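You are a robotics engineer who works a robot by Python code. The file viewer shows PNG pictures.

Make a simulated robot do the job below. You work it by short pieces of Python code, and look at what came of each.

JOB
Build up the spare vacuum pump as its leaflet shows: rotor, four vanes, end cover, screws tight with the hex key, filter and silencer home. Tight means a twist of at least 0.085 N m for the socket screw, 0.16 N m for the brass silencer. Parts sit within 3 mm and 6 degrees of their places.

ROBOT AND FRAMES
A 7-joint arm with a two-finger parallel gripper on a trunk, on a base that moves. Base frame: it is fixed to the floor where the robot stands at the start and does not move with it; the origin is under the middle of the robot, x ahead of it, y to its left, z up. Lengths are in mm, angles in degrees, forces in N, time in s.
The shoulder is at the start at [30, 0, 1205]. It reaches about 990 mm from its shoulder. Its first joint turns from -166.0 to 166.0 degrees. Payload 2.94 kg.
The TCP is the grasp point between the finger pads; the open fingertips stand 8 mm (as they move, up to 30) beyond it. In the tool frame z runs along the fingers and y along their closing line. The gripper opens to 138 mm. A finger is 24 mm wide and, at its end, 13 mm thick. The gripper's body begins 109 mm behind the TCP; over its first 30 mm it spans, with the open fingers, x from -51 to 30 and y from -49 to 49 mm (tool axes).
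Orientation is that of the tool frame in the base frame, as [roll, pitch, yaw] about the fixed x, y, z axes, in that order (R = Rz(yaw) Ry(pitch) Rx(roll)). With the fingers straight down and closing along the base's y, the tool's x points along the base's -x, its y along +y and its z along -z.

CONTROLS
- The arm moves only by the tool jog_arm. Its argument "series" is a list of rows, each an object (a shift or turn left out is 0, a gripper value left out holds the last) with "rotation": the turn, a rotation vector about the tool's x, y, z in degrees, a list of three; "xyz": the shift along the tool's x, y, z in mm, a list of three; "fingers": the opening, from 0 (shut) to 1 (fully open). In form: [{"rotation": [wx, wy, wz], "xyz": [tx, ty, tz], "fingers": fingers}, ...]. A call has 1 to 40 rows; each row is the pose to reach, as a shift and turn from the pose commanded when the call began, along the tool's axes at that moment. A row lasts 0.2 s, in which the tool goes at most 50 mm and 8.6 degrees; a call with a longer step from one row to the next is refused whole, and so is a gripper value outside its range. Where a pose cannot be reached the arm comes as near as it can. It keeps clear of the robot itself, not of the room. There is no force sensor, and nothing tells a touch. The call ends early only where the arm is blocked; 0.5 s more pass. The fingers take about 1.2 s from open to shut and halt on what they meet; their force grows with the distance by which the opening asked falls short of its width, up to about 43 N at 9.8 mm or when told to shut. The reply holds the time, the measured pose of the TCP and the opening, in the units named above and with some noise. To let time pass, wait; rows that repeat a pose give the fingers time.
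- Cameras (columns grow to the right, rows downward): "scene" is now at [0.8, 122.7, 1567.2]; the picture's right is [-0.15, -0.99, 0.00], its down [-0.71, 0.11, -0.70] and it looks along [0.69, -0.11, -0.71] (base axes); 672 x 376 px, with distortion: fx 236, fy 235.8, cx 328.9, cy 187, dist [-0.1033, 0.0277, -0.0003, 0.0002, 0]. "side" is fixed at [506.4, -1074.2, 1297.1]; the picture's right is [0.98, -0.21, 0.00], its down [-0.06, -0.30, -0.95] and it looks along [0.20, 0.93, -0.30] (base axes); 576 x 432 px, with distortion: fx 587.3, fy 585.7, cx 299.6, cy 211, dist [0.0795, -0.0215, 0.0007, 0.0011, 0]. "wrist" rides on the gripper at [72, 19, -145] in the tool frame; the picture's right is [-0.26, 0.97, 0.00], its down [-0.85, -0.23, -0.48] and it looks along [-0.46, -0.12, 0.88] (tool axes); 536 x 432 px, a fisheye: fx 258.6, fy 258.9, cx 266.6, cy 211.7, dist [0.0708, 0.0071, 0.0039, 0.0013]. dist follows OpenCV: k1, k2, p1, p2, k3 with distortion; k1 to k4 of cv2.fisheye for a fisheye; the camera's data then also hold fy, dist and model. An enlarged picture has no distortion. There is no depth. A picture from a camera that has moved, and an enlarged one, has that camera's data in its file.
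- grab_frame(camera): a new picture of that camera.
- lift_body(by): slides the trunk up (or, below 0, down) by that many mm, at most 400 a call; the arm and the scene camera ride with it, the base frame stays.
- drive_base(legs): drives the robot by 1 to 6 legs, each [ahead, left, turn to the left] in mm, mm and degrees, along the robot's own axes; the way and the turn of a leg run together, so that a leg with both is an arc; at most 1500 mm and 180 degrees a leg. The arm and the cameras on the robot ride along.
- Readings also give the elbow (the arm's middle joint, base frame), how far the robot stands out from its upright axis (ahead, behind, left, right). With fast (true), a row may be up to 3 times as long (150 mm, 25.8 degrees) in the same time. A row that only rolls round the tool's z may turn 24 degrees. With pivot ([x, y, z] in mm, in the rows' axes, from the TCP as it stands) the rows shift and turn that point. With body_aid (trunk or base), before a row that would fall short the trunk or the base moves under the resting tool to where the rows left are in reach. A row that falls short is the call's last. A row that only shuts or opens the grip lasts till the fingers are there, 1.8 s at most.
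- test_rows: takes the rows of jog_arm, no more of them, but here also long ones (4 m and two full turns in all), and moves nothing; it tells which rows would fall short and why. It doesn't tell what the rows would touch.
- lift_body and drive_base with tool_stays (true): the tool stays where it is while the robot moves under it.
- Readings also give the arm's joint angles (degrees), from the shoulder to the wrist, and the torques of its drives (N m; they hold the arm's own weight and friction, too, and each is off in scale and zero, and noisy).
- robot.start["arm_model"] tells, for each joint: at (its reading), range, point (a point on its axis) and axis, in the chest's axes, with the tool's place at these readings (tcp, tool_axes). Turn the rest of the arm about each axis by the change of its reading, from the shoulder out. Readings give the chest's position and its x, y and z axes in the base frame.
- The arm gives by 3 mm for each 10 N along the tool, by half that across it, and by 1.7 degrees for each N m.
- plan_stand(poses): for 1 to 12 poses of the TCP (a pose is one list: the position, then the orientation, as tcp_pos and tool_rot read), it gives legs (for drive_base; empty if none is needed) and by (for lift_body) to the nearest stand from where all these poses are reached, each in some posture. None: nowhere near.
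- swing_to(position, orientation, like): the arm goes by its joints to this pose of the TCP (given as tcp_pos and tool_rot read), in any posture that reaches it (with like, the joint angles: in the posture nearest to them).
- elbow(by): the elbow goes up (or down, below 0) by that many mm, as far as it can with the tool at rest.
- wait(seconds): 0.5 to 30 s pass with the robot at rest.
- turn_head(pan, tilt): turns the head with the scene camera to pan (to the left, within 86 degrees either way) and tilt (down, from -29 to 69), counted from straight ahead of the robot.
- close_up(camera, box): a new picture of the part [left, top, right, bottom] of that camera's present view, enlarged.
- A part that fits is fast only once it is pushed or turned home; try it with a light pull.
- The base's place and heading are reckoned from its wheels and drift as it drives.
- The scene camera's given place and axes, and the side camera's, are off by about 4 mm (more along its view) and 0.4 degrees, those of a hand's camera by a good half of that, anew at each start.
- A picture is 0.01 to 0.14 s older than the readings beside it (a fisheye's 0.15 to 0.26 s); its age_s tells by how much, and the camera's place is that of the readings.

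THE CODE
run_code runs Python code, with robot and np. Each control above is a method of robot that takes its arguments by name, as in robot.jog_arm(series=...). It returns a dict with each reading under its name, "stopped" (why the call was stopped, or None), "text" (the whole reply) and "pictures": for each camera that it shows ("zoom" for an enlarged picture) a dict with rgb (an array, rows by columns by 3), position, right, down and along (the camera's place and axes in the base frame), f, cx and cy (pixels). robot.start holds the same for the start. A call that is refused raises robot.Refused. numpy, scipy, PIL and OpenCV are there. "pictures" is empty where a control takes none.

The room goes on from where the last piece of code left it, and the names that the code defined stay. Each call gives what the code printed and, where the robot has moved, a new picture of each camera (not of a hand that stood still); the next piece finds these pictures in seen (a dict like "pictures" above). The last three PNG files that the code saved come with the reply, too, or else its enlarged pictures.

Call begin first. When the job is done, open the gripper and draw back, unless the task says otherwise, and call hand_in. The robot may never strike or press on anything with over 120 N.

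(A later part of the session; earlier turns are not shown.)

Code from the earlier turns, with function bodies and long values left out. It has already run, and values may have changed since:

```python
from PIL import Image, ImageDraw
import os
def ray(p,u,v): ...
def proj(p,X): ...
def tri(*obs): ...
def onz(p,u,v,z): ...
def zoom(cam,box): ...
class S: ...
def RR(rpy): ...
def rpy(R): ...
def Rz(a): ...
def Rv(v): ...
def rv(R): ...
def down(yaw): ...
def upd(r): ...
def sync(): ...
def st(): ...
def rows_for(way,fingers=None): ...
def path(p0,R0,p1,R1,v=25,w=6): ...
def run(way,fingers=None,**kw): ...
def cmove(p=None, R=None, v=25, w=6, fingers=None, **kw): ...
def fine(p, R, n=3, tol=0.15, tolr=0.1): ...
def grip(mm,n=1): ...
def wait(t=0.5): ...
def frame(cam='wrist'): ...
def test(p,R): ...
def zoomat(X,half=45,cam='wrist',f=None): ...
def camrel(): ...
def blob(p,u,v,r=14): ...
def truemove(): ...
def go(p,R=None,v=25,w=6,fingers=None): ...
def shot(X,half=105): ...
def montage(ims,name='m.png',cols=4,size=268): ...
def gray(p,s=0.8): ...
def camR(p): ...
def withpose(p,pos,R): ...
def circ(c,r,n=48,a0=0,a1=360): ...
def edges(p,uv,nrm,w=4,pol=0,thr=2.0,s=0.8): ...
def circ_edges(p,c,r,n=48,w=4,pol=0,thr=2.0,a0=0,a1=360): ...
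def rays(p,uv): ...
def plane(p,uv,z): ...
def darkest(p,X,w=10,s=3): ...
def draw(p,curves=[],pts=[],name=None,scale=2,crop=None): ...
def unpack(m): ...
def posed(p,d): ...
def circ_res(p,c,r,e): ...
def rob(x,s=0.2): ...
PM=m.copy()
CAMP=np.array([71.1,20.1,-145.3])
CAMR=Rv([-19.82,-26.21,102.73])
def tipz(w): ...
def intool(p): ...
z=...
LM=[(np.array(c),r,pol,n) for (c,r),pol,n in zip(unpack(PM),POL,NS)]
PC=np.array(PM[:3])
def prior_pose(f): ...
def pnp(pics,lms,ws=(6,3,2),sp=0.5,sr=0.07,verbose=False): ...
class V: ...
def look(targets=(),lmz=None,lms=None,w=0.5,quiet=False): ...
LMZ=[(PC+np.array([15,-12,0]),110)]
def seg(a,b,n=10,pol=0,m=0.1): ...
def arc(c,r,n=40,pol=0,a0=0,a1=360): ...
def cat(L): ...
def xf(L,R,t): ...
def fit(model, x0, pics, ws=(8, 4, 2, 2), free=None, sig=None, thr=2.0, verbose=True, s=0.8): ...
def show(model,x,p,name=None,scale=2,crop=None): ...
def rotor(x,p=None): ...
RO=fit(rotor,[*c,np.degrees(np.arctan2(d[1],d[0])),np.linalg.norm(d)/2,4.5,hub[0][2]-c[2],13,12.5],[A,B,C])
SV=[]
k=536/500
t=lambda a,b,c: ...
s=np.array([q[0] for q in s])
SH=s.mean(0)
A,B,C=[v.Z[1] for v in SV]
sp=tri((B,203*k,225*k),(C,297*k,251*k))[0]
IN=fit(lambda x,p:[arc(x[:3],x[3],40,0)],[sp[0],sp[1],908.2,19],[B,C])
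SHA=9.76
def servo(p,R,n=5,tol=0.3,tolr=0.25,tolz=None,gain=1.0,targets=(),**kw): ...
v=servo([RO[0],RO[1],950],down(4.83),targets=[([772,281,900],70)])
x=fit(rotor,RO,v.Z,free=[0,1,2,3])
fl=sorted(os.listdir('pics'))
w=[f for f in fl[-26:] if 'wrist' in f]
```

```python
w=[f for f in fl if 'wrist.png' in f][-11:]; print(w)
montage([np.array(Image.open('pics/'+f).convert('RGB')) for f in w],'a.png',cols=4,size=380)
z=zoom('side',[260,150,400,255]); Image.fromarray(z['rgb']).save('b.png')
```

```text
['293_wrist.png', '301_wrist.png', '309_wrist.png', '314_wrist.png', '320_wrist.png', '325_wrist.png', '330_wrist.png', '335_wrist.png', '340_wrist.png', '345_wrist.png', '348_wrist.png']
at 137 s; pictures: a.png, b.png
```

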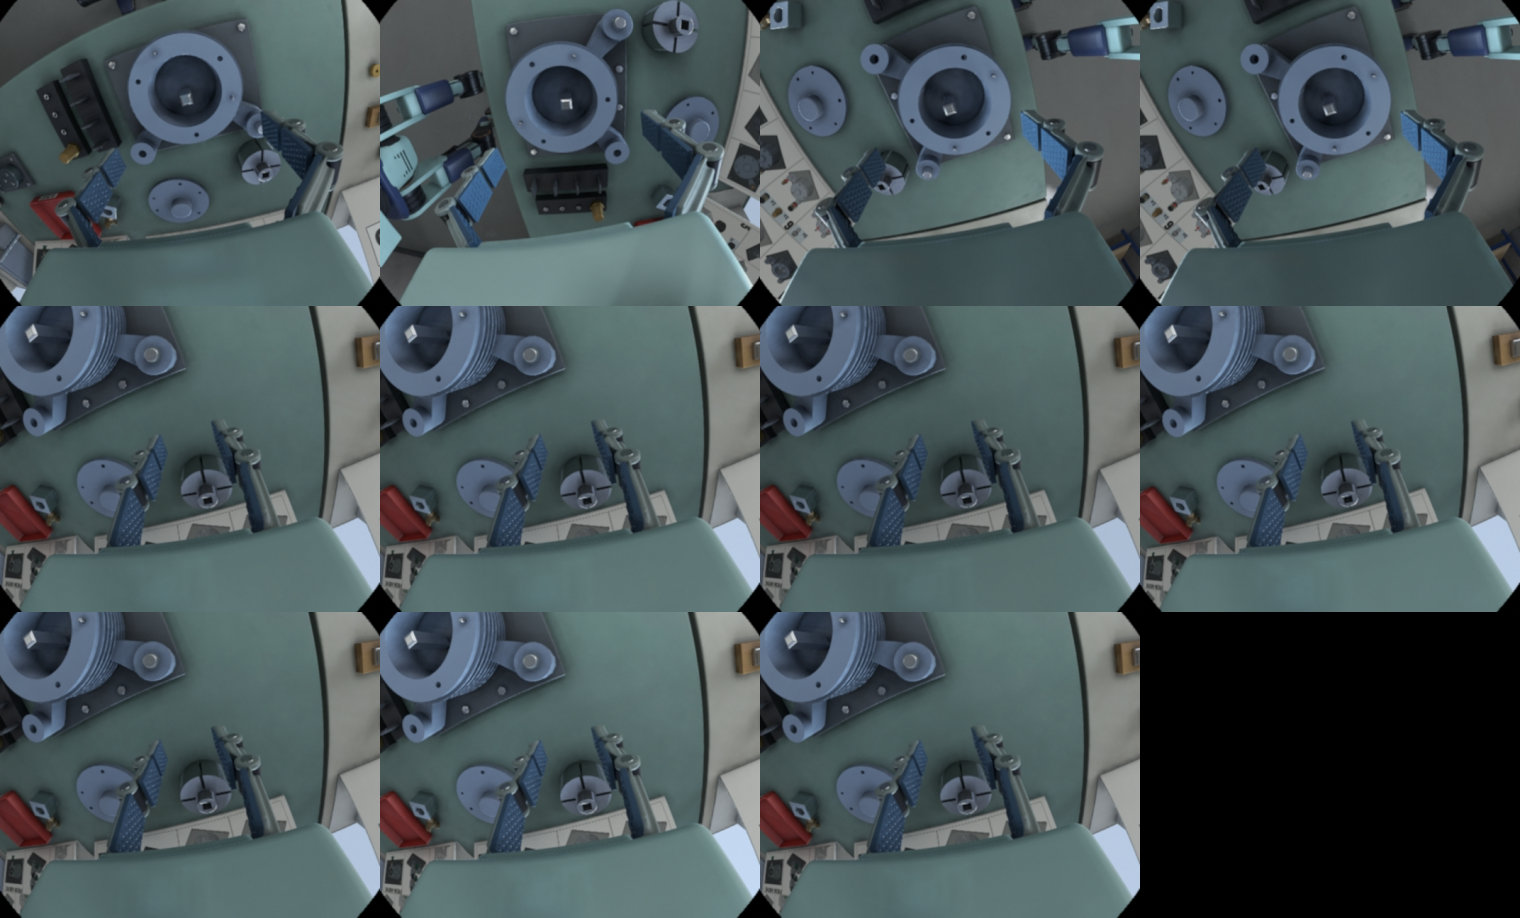

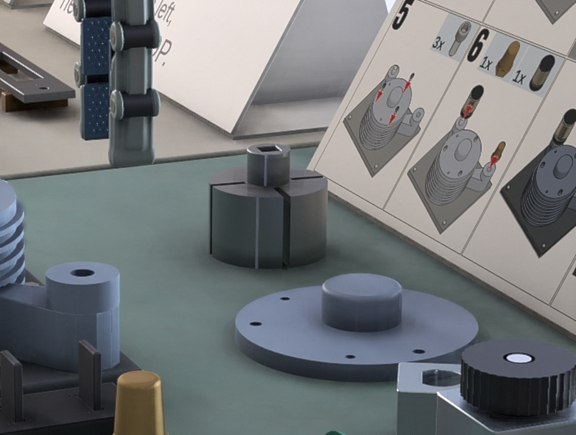

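```python
v=look([([865,275,900],55)])
h=onz(v.f,290,272,912.9); print(h)
v=look([(h-[0,0,12],55)])
x0=RO.copy(); x0[:2]=h[:2]
RO2=fit(rotor,x0,v.Z,ws=(14,8,4,2),free=[0,1,3]); show(rotor,RO2,v.Z[0],'a.png')
test([RO2[0],RO2[1],925],down(5))
print(S.r['text'])
```

```text
look n 219 med 0.32 d [ 0.7   0.54 -0.46 -0.   -0.02 -0.02] true tcp [772.16 281.51 949.68] true-cmd [ 1.45  1.16 -0.73] [ 0.04 -0.26  0.04]
[863.68 287.33 912.9 ]
look n 220 med 0.30 d [ 0.71  0.54 -0.39 -0.   -0.01 -0.03] true tcp [772.16 281.51 949.64] true-cmd [ 1.44  1.16 -0.77] [ 0.04 -0.26  0.04]
fit [867.91 288.78 892.69   3.3   36.29   4.54  20.19  13.13  12.58] n 154 / 176 med 0.46
would fall short: row 1 (row 1: the arm is stretched; short by 21.0 mm and 0.0 degrees; no clear posture reaches the last pose from here; it does with the base 100.0 mm ahead and 0.0 to the left; it does with the tool turned by [23.0, -19.0, 0.0] degrees about the base axes; with body_aid the robot looks for a place from which the rows are in reach)
time_s: 137.9
tcp_pos: [770.9, 281.7, 950.2]
tool_rot: [-179.9, 0.0, -175.1]
grip_width: 51.6
joint angles: [-9.8, 59.1, 19.1, 62.5, -18.8, 61.3, 34.2]
joint torques: [-0.08, -30.86, 1.79, -10.33, 0.04, 0.09, -0.15]
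elbow: [513.9, 85.0, 1362.4]
trunk travel left (down, up): [-425.0, 29.0]
robot x, y, heading: [183.4, -38.4, 9.6]
stands out: [688.0, 283.0, 283.0, 283.0]
chest position: [181.5, -38.5, 1205.6]
chest axes: [[0.9851, 0.1718, 0.0], [-0.1718, 0.9851, 0.0], [0.0, 0.0, 1.0]]
head pan, tilt: [-8.7, 45.5]
at 138 s; pictures: scene, wrist, side, a.png
```

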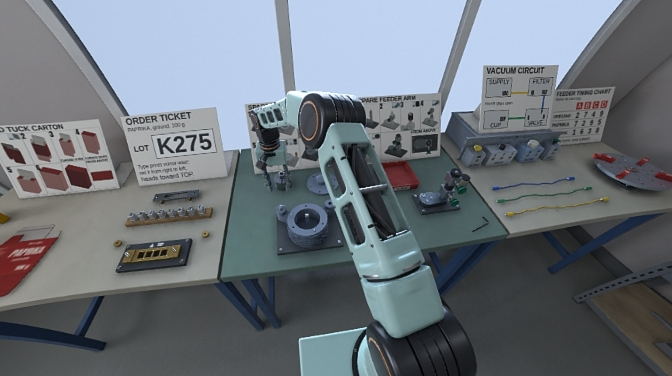

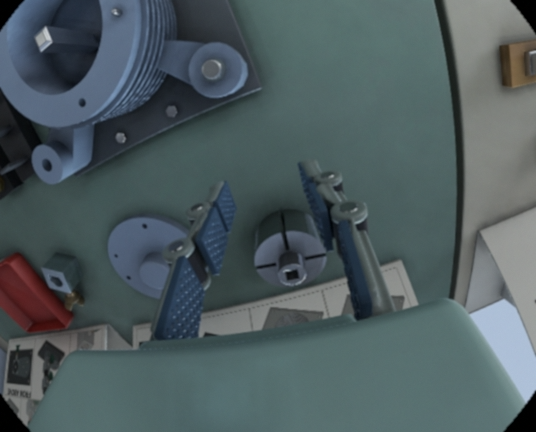

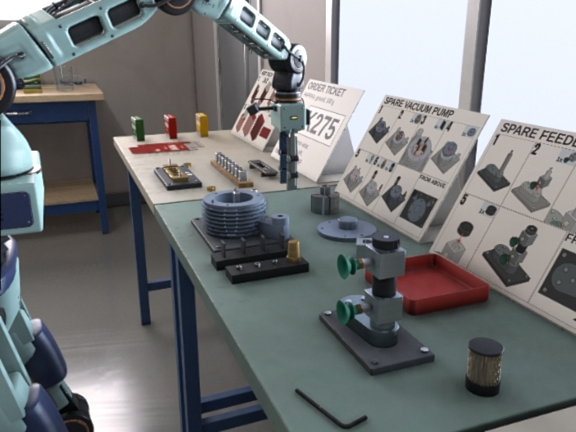

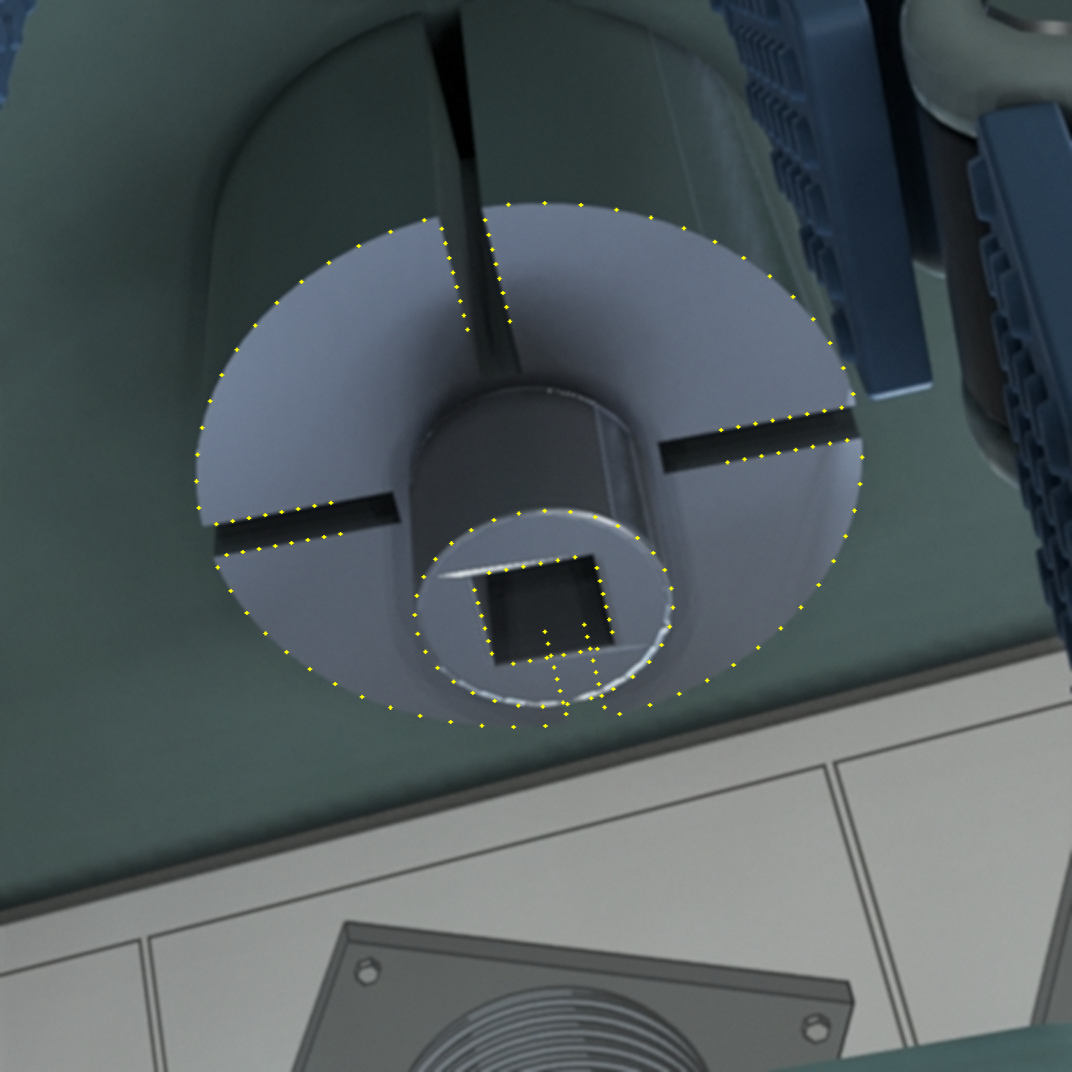

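```python
S.WR=np.eye(3); S.Wt=np.zeros(3)
def upd(r):
    S.r=r; S.p=S.WR@np.array(r['tcp_pos'],float)+S.Wt; S.R=S.WR@RR(r['tool_rot']); S.g=r['grip_width']; S.q=np.array(r['joint angles']); S.tq=np.array(r['joint torques'])
    return r
def toW(p,cam):
    if cam=='side': return p
    return withpose(p,S.WR@np.array(p['position'])+S.Wt,S.WR@camR(p))
def frame(cam='wrist'): return toW(robot.grab_frame(camera=cam)['pictures'][cam],cam)
def zoom(cam,box): return toW(robot.close_up(camera=cam,box=[float(b) for b in box])['pictures']['zoom'],cam)
def register(ws=(16,10,5,3,2)):
    wait(0.5); f=frame(); pos,R=prior_pose(f); f=withpose(f,pos,R)
    L=[withpose(zoomat(X,h,f=f),pos,R) for X,h in LMZ]
    big=[l for l in LM if l[1]>10]
    d,n,med=pnp(L,big,ws=ws[:2],sp=8,sr=0.5)
    L2=[posed(p,d) for p in L]
    d2,n,med=pnp(L2,LM,ws=(6,3,2),sp=8,sr=0.5)
    q=posed(L2[0],d2); yaw=rv(camR(q)@R.T)
    print('register shift',q['position']-pos,'rot',yaw,'n',n,'med',med)
    dR=Rz(yaw[2]); dt=q['position']-dR@pos; dt[2]=0
    S.WR=dR@S.WR; S.Wt=dR@S.Wt+dt; S.cp=dR@S.cp+dt; S.cR=dR@S.cR; upd(S.r)
    return q
go([772,281,1040]); go([620,60,1060],down(10))
upd(robot.drive_base(legs=[[20,180,0]])); sync(); st(); print(S.r['robot x, y, heading'])
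go([640,170,1030],down(10))
q=register(); draw(q,[circ(c,r) for c,r,_,_ in LM],name='a.png'); v=look()
```

```text
p [ 605.7  249.  1060.6] tilt/yaw [ 0.03 -0.3  10.1 ] g 51.6 q [ 18.   17.5  24.4 115.7  -9.6  48.4  11.8] | p-cmd [0. 0. 0.] rot-cmd [0. 0. 0.] stopped None
[171.3, 147.2, 10.1]
register shift [1.15 0.14 0.65] rot [ 0.09  0.01 -0.07] n 207 med 0.3566903089802444
look n 210 med 0.40 d [-0.21  0.4   0.52 -0.   -0.02  0.  ] true tcp [ 641.72  169.5  1031.48] true-cmd [ 0.58 -0.56  1.48] [ 0.05 -0.12  0.17]
at 148 s; pictures: scene, wrist, side, a.png
```

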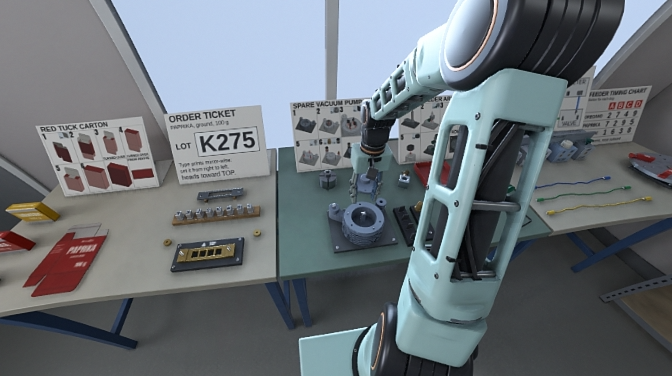

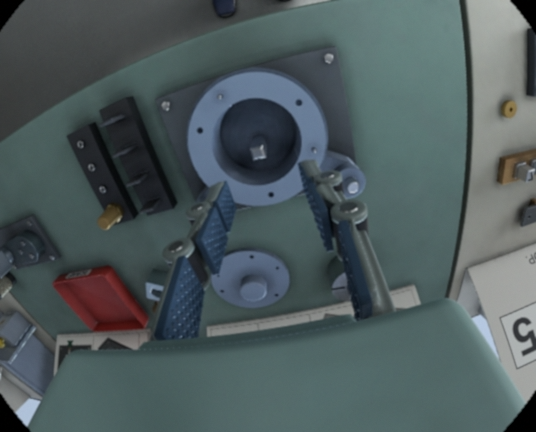

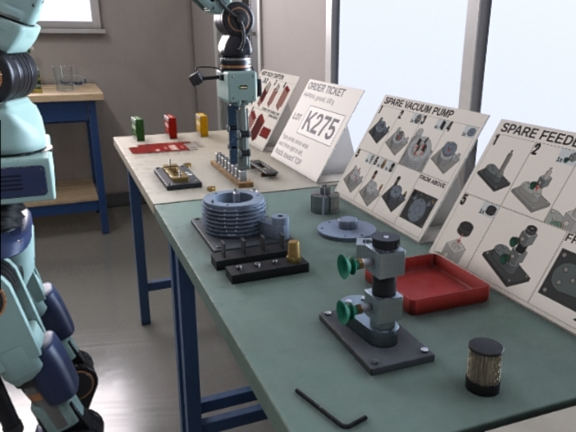

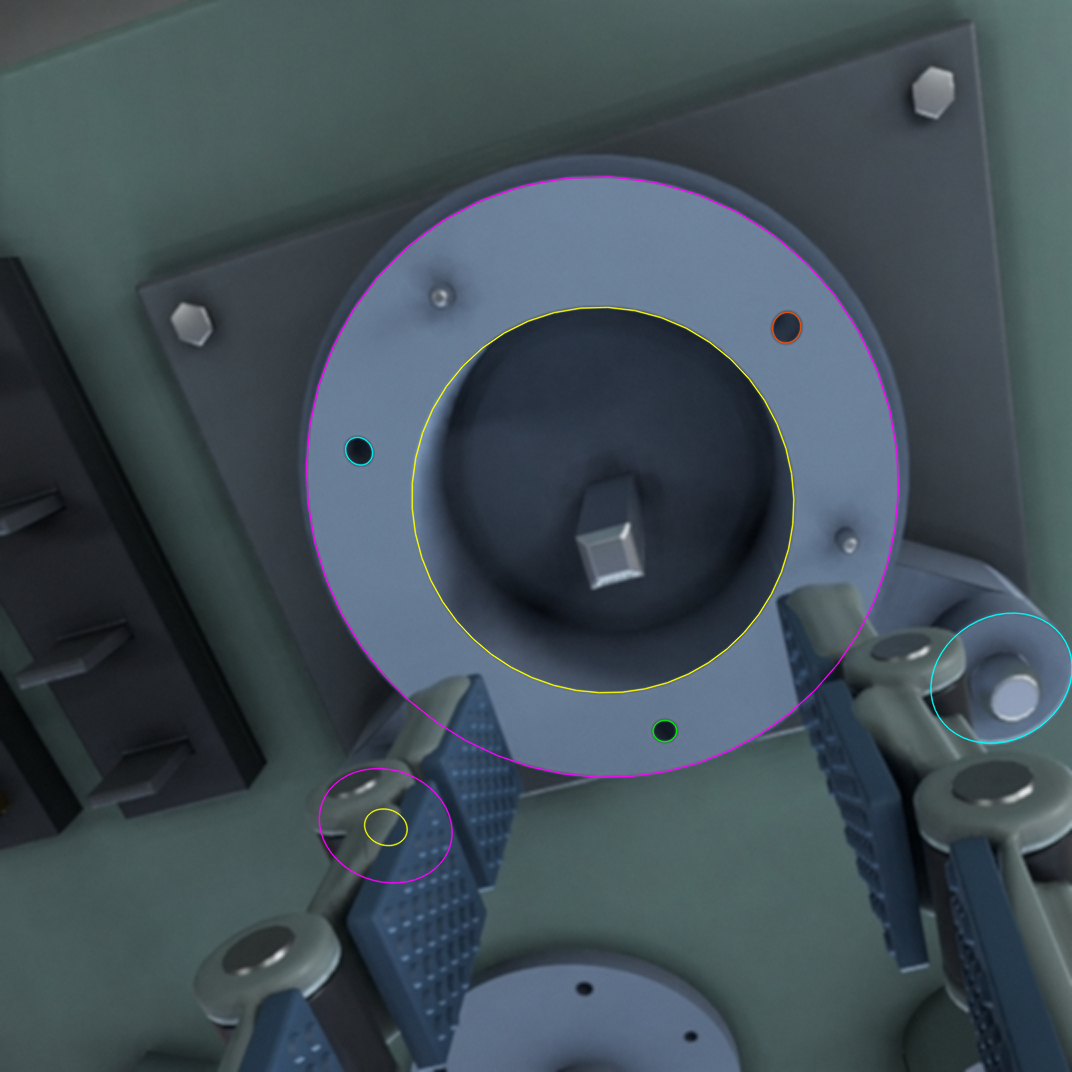

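```python
go([850,285,1020],down(3.3)); 
if go([RO2[0]-1,RO2[1],955],v=15):
    v=look([([RO2[0],RO2[1],900],70)],lmz=[])
    x=fit(rotor,RO2,v.Z,ws=(12,6,3,2),free=[0,1,2,3]); show(rotor,x,v.Z[0],'a.png'); st()
    print('rotor rel',x[:3]-v.p)
```

```text
look n 0 med 0.00 d [0. 0. 0. 0. 0. 0.] true tcp [866.89 289.64 953.77] true-cmd [-0.02  0.86 -1.23] [ 0.06  0.08 -0.06]
fit [866.07 288.22 893.01   3.27  36.29   4.54  20.19  13.13  12.58] n 147 / 176 med 0.41
p [867.38 290.7  954.1 ] tilt/yaw [ 0.   -0.1   3.13] g 51.6 q [  3.9  66.5  14.4  45.2 -14.1  69.5  13.8] | p-cmd [ 0.47  1.92 -0.9 ] rot-cmd [ 0.01 -0.1  -0.17] stopped None
rotor rel [ -0.82  -1.42 -60.76]
at 152 s; pictures: scene, wrist, side, a.png
```

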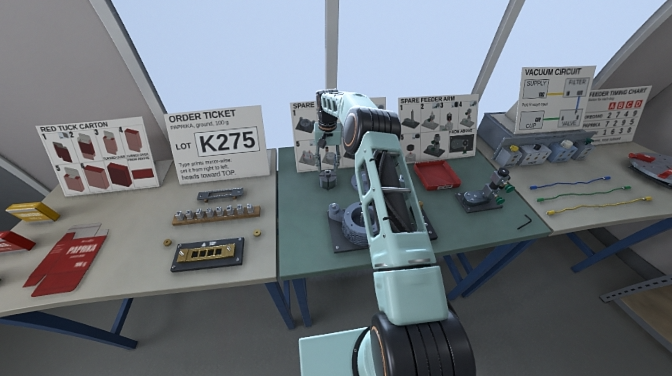

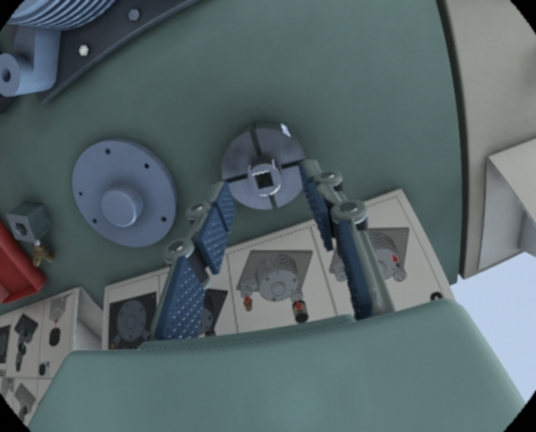

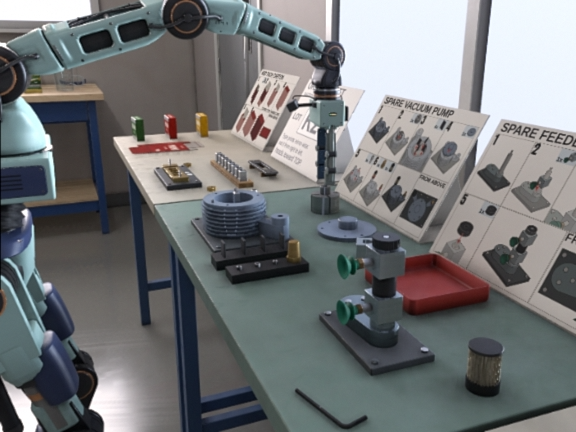

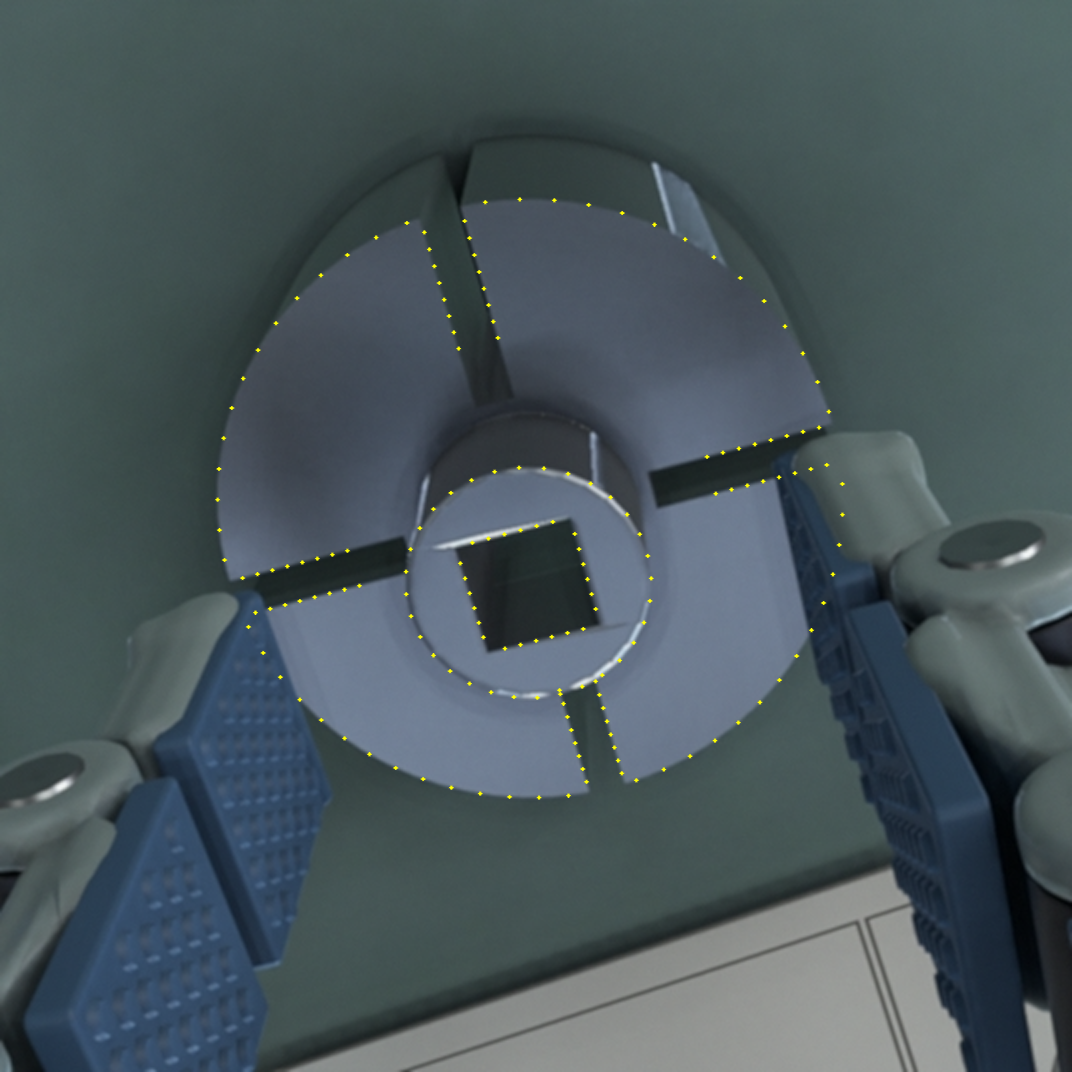

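```python
go(S.cp+[-0.8,-1.4,-28.3],v=8)
v=look([([RO2[0],RO2[1],900],75)],lmz=[])
x=fit(rotor,x,v.Z,ws=(12,6,3,2),free=[0,1,2,3]); print('rotor rel',x[:3]-v.p)
rel=x[:3]-v.p
if np.linalg.norm(rel[:2])<2.5 and -34.5<rel[2]<-30.8:
    grip(30); grip(0); st(); print(S.tq)
    v=look([([RO2[0],RO2[1],900],75)],lmz=[])
    x=fit(rotor,x,v.Z,ws=(12,6,3,2),free=[0,1,2,3]); print('rotor rel',x[:3]-v.p)
show(rotor,x,v.Z[0],'a.png');
```

```text
look n 0 med 0.00 d [0. 0. 0. 0. 0. 0.] true tcp [865.65 287.54 925.94] true-cmd [-0.46  0.16 -0.76] [ 0.04  0.02 -0.04]
fit [867.08 287.6  892.86   3.31  36.29   4.54  20.19  13.13  12.58] n 123 / 176 med 0.40
rotor rel [  1.43   0.06 -33.08]
p [864.78 288.   926.5 ] tilt/yaw [0.1  0.   3.23] g 25.9 q [  4.   68.1  14.   46.6 -14.2  66.5  13.9] | p-cmd [-1.33  0.62 -0.2 ] rot-cmd [ 0.1   0.01 -0.07] stopped None
[  0.54 -33.29   1.18 -10.58   0.08   0.    -0.22]
look n 0 med 0.00 d [0. 0. 0. 0. 0. 0.] true tcp [865.62 287.76 925.94] true-cmd [-0.49  0.39 -0.76] [ 0.05  0.02 -0.04]
fit [866.98 287.7  893.17   3.28  36.29   4.54  20.19  13.13  12.58] n 121 / 176 med 0.46
rotor rel [  1.36  -0.07 -32.76]
at 156 s; pictures: scene, wrist, side, a.png
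```

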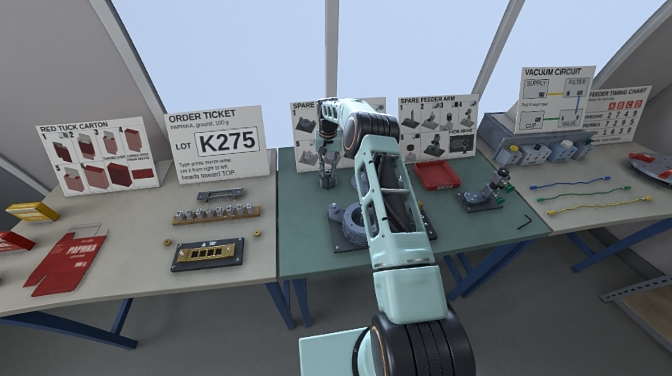

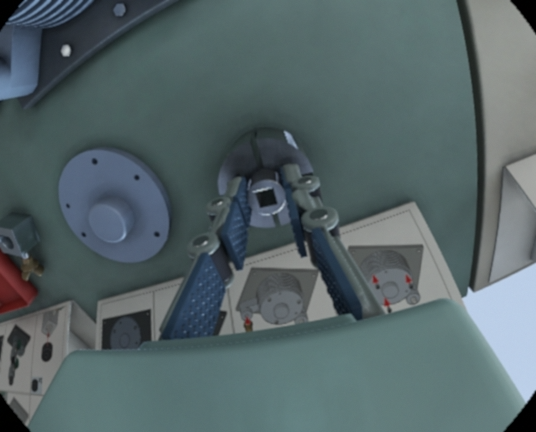

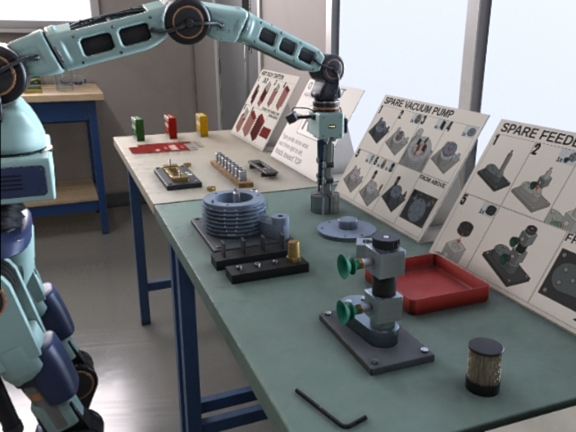

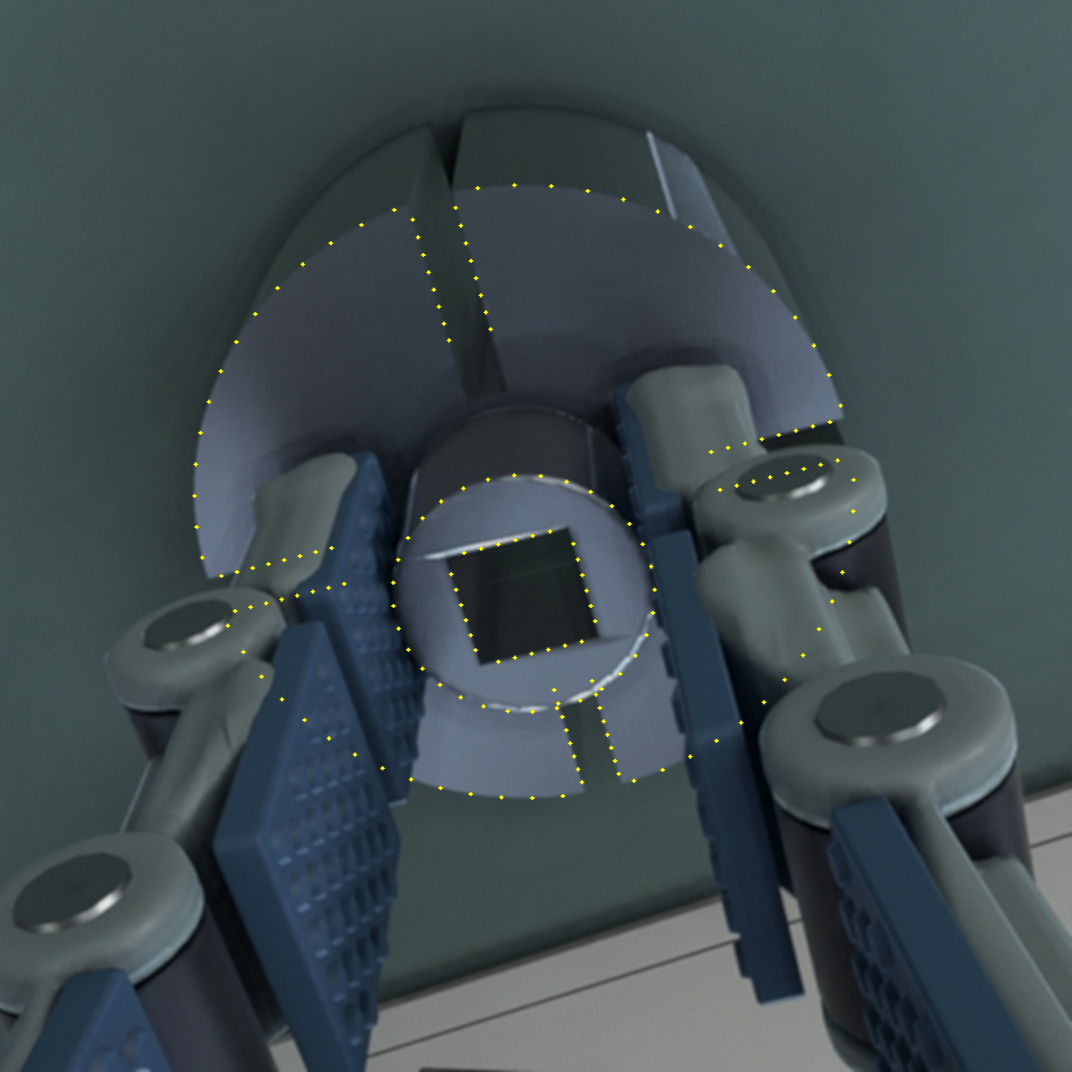

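```python
zs=zoomat([867,288,895],30,'side'); Image.fromarray(zs['rgb']).save('b.png')
def rotor6(x,p=None):
    L=rotor([0,0,0,0,*RO[4:]]); return xf(L,Rv([x[4],x[5],0])@Rz(x[3]),np.array(x[:3]))
def held(model,hx,v,Z=None,ws=(10,5,3,2),free=None,sig=None):
    """hx: pose of the part in the 'hand' frame (tool frame flipped, so that z is up when the tool points down)"""
    F=np.diag([-1.,1,-1])
    pics=[withpose(p,F@CAMP,F@CAMR) for p in (Z or v.Z)]
    held.pics=pics
    return fit(model,hx,pics,ws=ws,free=free,sig=sig)
FL=np.diag([-1.,1,-1])
def handR(hx): return Rv([hx[4],hx[5],0])@Rz(hx[3])
def partpose(v,hx): Rh=v.R@FL; return v.p+Rh@hx[:3],Rh@handR(hx)
def tcp_for(p,R,hx): Rh=R@handR(hx).T; return np.array(p,float)-Rh@hx[:3],Rh@FL
go(S.cp+[0,0,20],v=8); go(S.cp+[-30,-10,115],v=20); st(); print(S.tq)
go([SH[0],SH[1],1040],down(SHA),v=20); 
v=look([(S.p+[0,0,-25],75)])
HX=held(rotor6,[1.36,-0.1,-32.8,0,0,0],v); show(rotor6,HX,held.pics[0],'a.png'); print(partpose(v,HX)[0],rv(partpose(v,HX)[1]))
```

```text
p [ 837.17  276.83 1061.3 ] tilt/yaw [-0.    0.1   3.23] g 25.9 q [  6.9  52.4  16.9  55.1 -13.9  74.2  14.3] | p-cmd [ 1.05 -0.54 -0.4 ] rot-cmd [-0.01  0.1  -0.07] stopped None
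[  0.06 -40.96   2.01 -17.13   0.13   0.15  -0.14]
look n 173 med 0.49 d [-0.44  0.38  0.44 -0.08  0.12  0.05] true tcp [ 631.52  162.5  1039.93] true-cmd [-0.88 -0.   -0.07] [-0.18  0.34  0.  ]
fit [  0.99  -0.1  -32.01   0.02  -0.05   0.26] n 105 / 176 med 0.53
[ 632.33  162.47 1007.92] [-0.22  0.61  9.79]
at 163 s; pictures: scene, wrist, side, b.png, a.png
```

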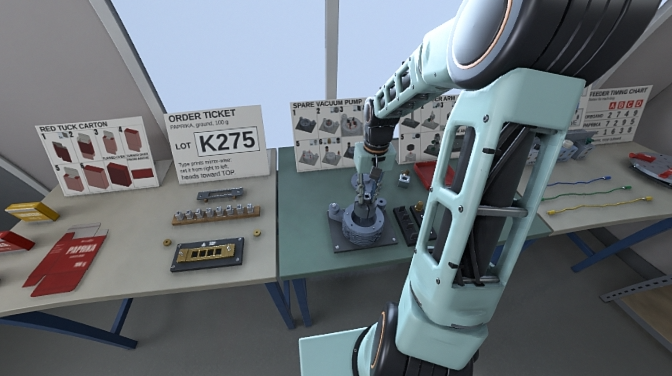

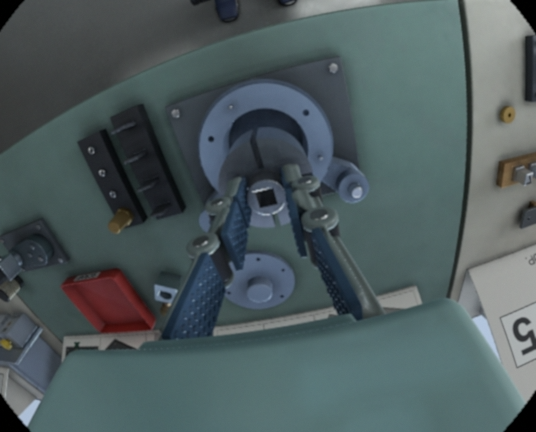

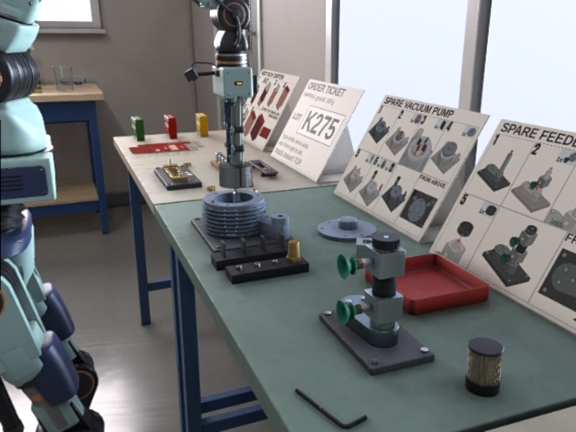

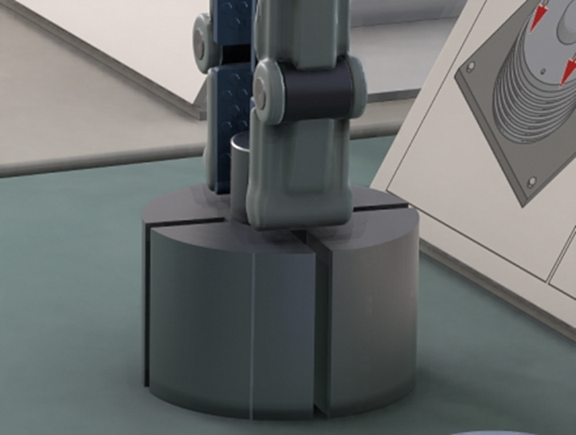

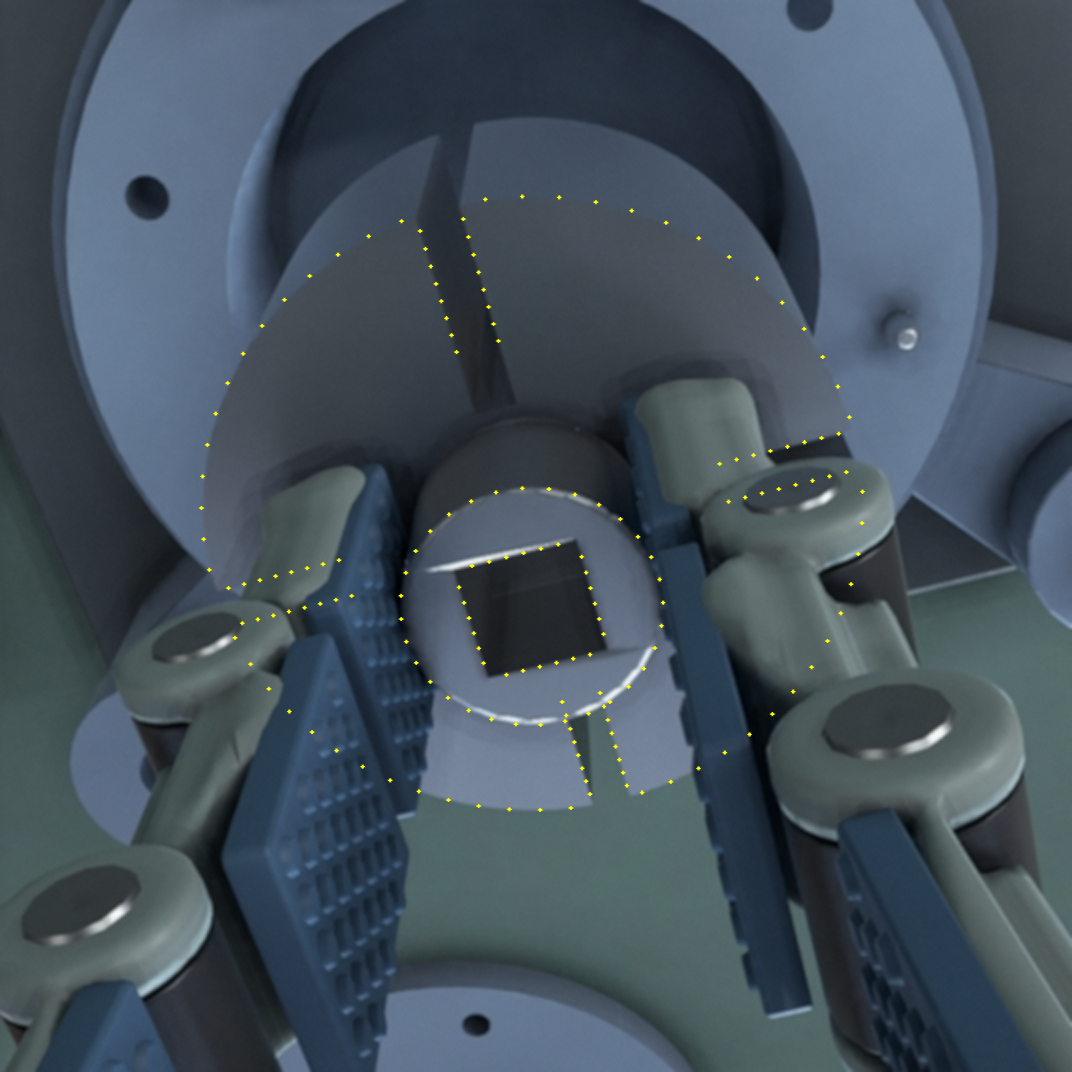

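```python
HX=np.array([1.15,-0.1,-32.4,0.02,0,0.1])
p,R=tcp_for([SH[0],SH[1],995],Rz(SHA),HX)
go(p,R,v=8); v=servo(p,R,n=3,tol=0.45,tolz=1.5,tolr=0.5,gain=0.8); print(S.tq)
def stepdown(dz,n,hx,lim=2.0,v_=3,**kw):
    v0=look(quiet=True,**kw); e0=v0.p[2]-S.cp[2]
    for i in range(n):
        if not cmove(S.cp+[0,0,-dz],v=v_): return None
        v=look(quiet=True,**kw); pp,RR_=partpose(v,hx); lag=v.p[2]-S.cp[2]-e0
        print('part',pp,rv(RR_),'lag %.2f'%lag,'xy dev',(v.p-S.cp)[:2],'n',v.n,'tq',S.tq[[1,3,5,6]])
        if lag>lim: break
    return v
v=stepdown(4,4,HX)
z=zoomat([632,162,950],45,'side'); Image.fromarray(z['rgb']).save('b.png')
```

```text
servo 0 e [ 1.14  0.3  -0.77] er [ 0.1  -0.35 -0.01] n 172 med 0.48 cmd-tgt [0. 0. 0.]
 servo 1 e [0.47 0.14 0.24] er [ 0.22  0.02 -0.03] n 178 med 0.56 cmd-tgt [ 0.91  0.24 -0.62]
 servo 2 e [-0.24 -0.55 -0.04] er [-0.28 -0.1  -0.03] n 178 med 0.55 cmd-tgt [ 1.29  0.36 -0.43]
 servo 3 e [0.21 0.55 0.91] er [-0.3  -0.11 -0.03] n 177 med 0.53 cmd-tgt [ 1.1  -0.08 -0.46]
[ -0.09 -25.18   1.21 -13.46   0.06   0.07  -0.15]
part [632.04 162.12 991.14] [0.27 0.06 9.78] lag 1.06 xy dev [-1.41 -0.46] n 171 tq [-25.52 -13.4    0.07  -0.14]
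part [632.3  162.64 987.57] [ 0.18 -0.04  9.79] lag 1.48 xy dev [-1.21  0.11] n 170 tq [-25.4  -12.96   0.16  -0.12]
part [632.28 162.55 983.82] [0.25 0.04 9.8 ] lag 1.73 xy dev [-1.18 -0.02] n 173 tq [-25.44 -13.14   0.13  -0.13]
part [632.24 162.52 979.13] [0.33 0.03 9.82] lag 1.04 xy dev [-1.22 -0.1 ] n 174 tq [-25.34 -13.     0.12  -0.16]
at 172 s; pictures: scene, wrist, side, b.png
```

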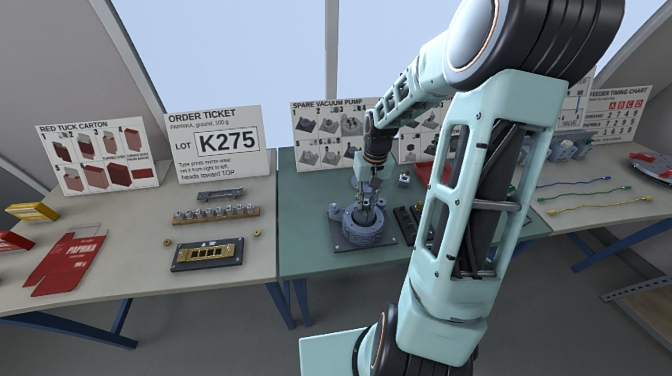

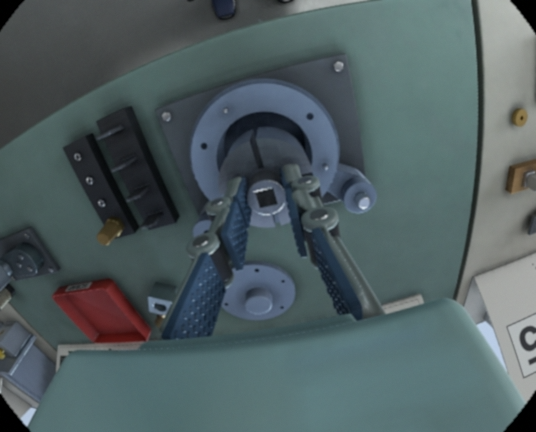

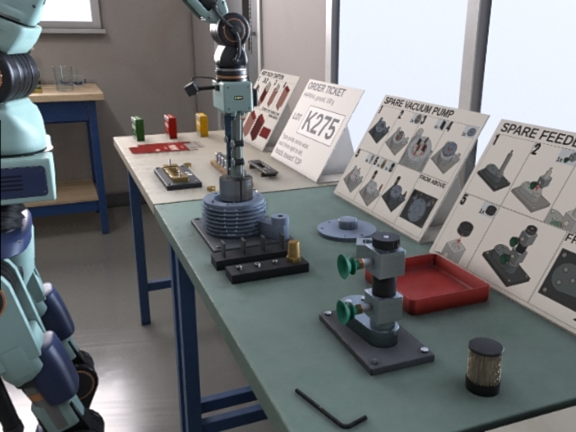

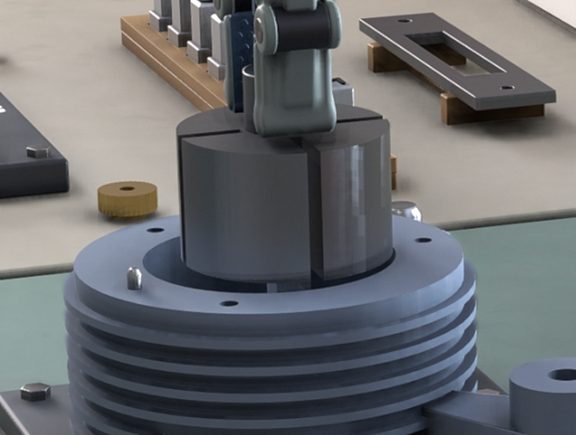

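```python
v=stepdown(4,2,HX); v=stepdown(8,4,HX); v=stepdown(2,6,HX,lim=2.2)
```

```text
part [632.18 162.47 975.16] [0.38 0.08 9.84] lag 0.00 xy dev [-1.25 -0.17] n 174 tq [-25.48 -12.86   0.05  -0.12]
part [631.99 162.44 969.82] [ 0.35 -0.19  9.81] lag -1.34 xy dev [-1.6 -0.2] n 181 tq [-25.27 -11.44   0.65  -0.15]
part [631.93 161.98 962.93] [ 0.4  -0.15  9.81] lag 1.10 xy dev [-1.63 -0.69] n 184 tq [-25.2  -11.12   0.74  -0.13]
part [631.89 162.23 955.98] [ 0.4  -0.38  9.82] lag 2.15 xy dev [-1.8  -0.44] n 180 tq [-24.35  -9.02   1.35  -0.12]
part [631.93 162.32 952.68] [ 0.43 -0.21  9.85] lag -1.29 xy dev [-1.65 -0.36] n 184 tq [-25.08 -10.16   1.    -0.12]
part [632.03 162.24 950.57] [0.4  0.05 9.8 ] lag -1.40 xy dev [-1.42 -0.41] n 190 tq [-26.67 -12.34   0.06  -0.13]
part [631.97 162.32 948.78] [ 0.43 -0.09  9.81] lag -1.19 xy dev [-1.56 -0.36] n 186 tq [-26.28 -11.54   0.31  -0.14]
part [631.93 162.43 947.66] [ 0.4  -0.16  9.81] lag -0.31 xy dev [-1.63 -0.23] n 182 tq [-25.72 -10.51   0.62  -0.14]
part [631.97 162.46 944.56] [ 0.36 -0.19  9.83] lag -1.41 xy dev [-1.61 -0.17] n 184 tq [-25.86 -10.48   0.77  -0.12]
part [632.26 162.47 943.58] [ 0.37 -0.05  9.79] lag -0.38 xy dev [-1.24 -0.17] n 185 tq [-26.59 -12.21   0.06  -0.14]
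at 185 s; pictures: scene, wrist, side, 475_zoom.png, 479_zoom.png, 483_zoom.png
```

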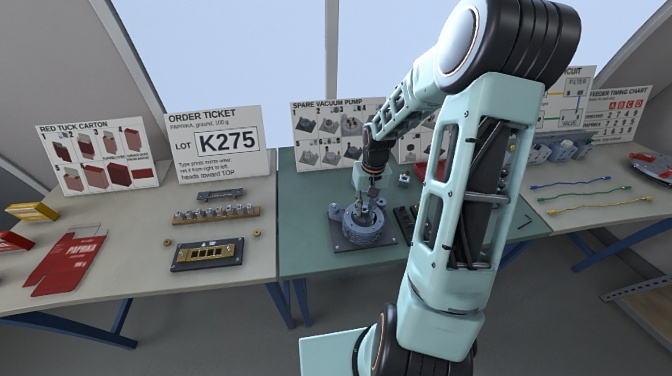

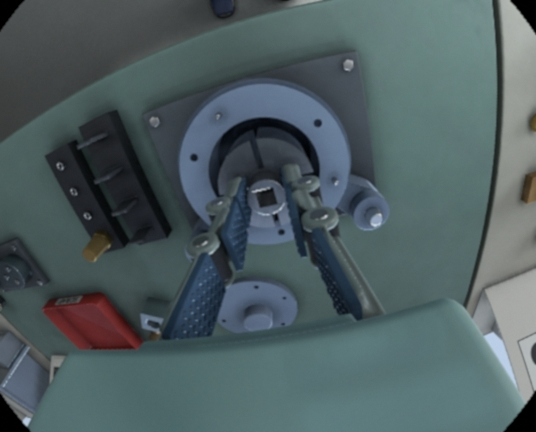

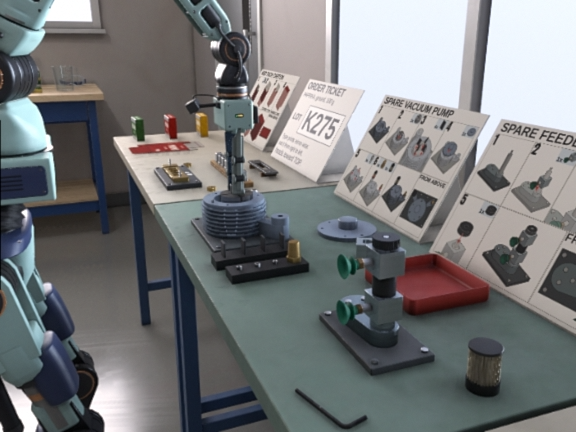

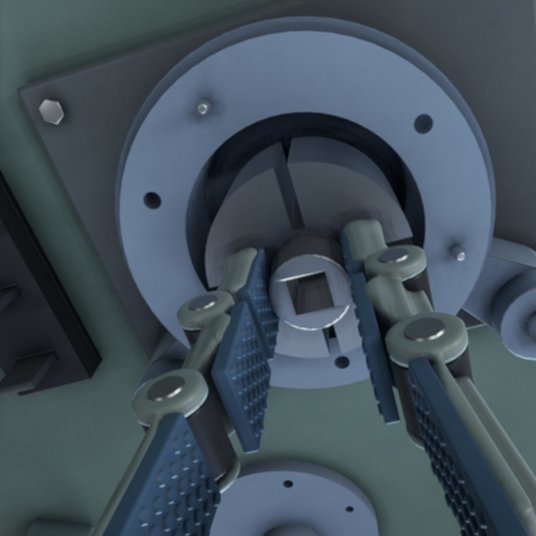

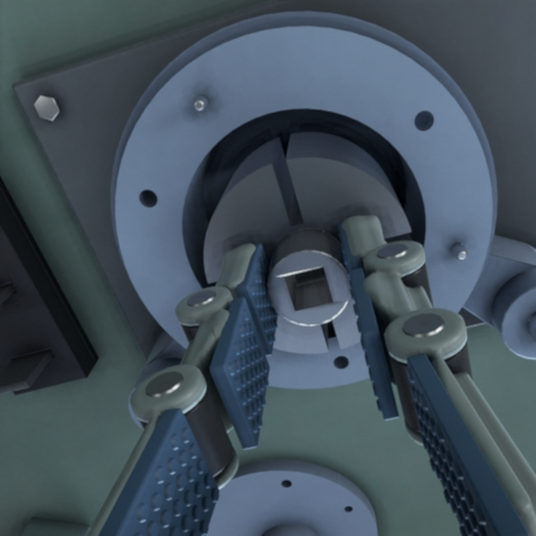

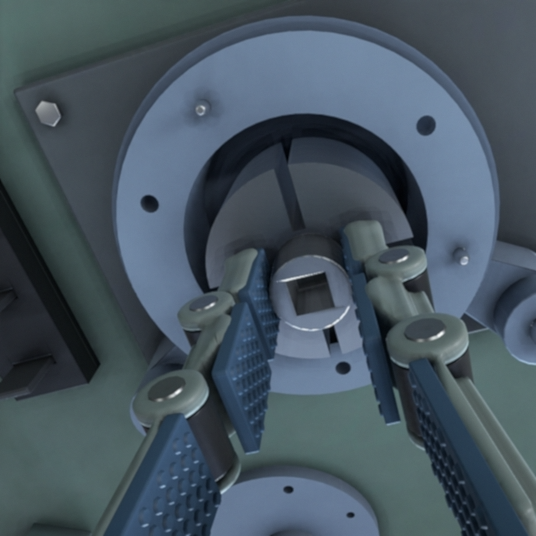

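```python
cmove(S.cp+[0.3,0.2,-4],v=2)
v=stepdown(2,7,HX,lim=2.5)
z=zoomat([632,162,940],45,'side'); Image.fromarray(z['rgb']).save('b.png')
```

```text
part [632.56 162.83 937.01] [-0.05 -0.15  9.85] lag -0.07 xy dev [-1.32  0.22] n 181 tq [-26.83 -12.38  -0.54  -0.13]
part [632.58 162.83 935.13] [ 0.07 -0.27  9.86] lag 0.05 xy dev [-1.36  0.15] n 184 tq [-27.13 -12.89  -0.54  -0.13]
part [632.6  162.75 933.2 ] [ 0.08 -0.26  9.85] lag 0.12 xy dev [-1.34  0.07] n 188 tq [-26.45 -13.9   -1.23  -0.12]
part [632.59 162.75 933.2 ] [ 0.09 -0.26  9.84] lag 2.12 xy dev [-1.35  0.06] n 190 tq [-23.87 -11.55  -0.89  -0.18]
part [632.6  162.76 933.2 ] [ 0.08 -0.31  9.85] lag 4.12 xy dev [-1.36  0.07] n 189 tq [-21.52 -10.33  -1.13  -0.15]
at 191 s; pictures: scene, wrist, side, b.png
```

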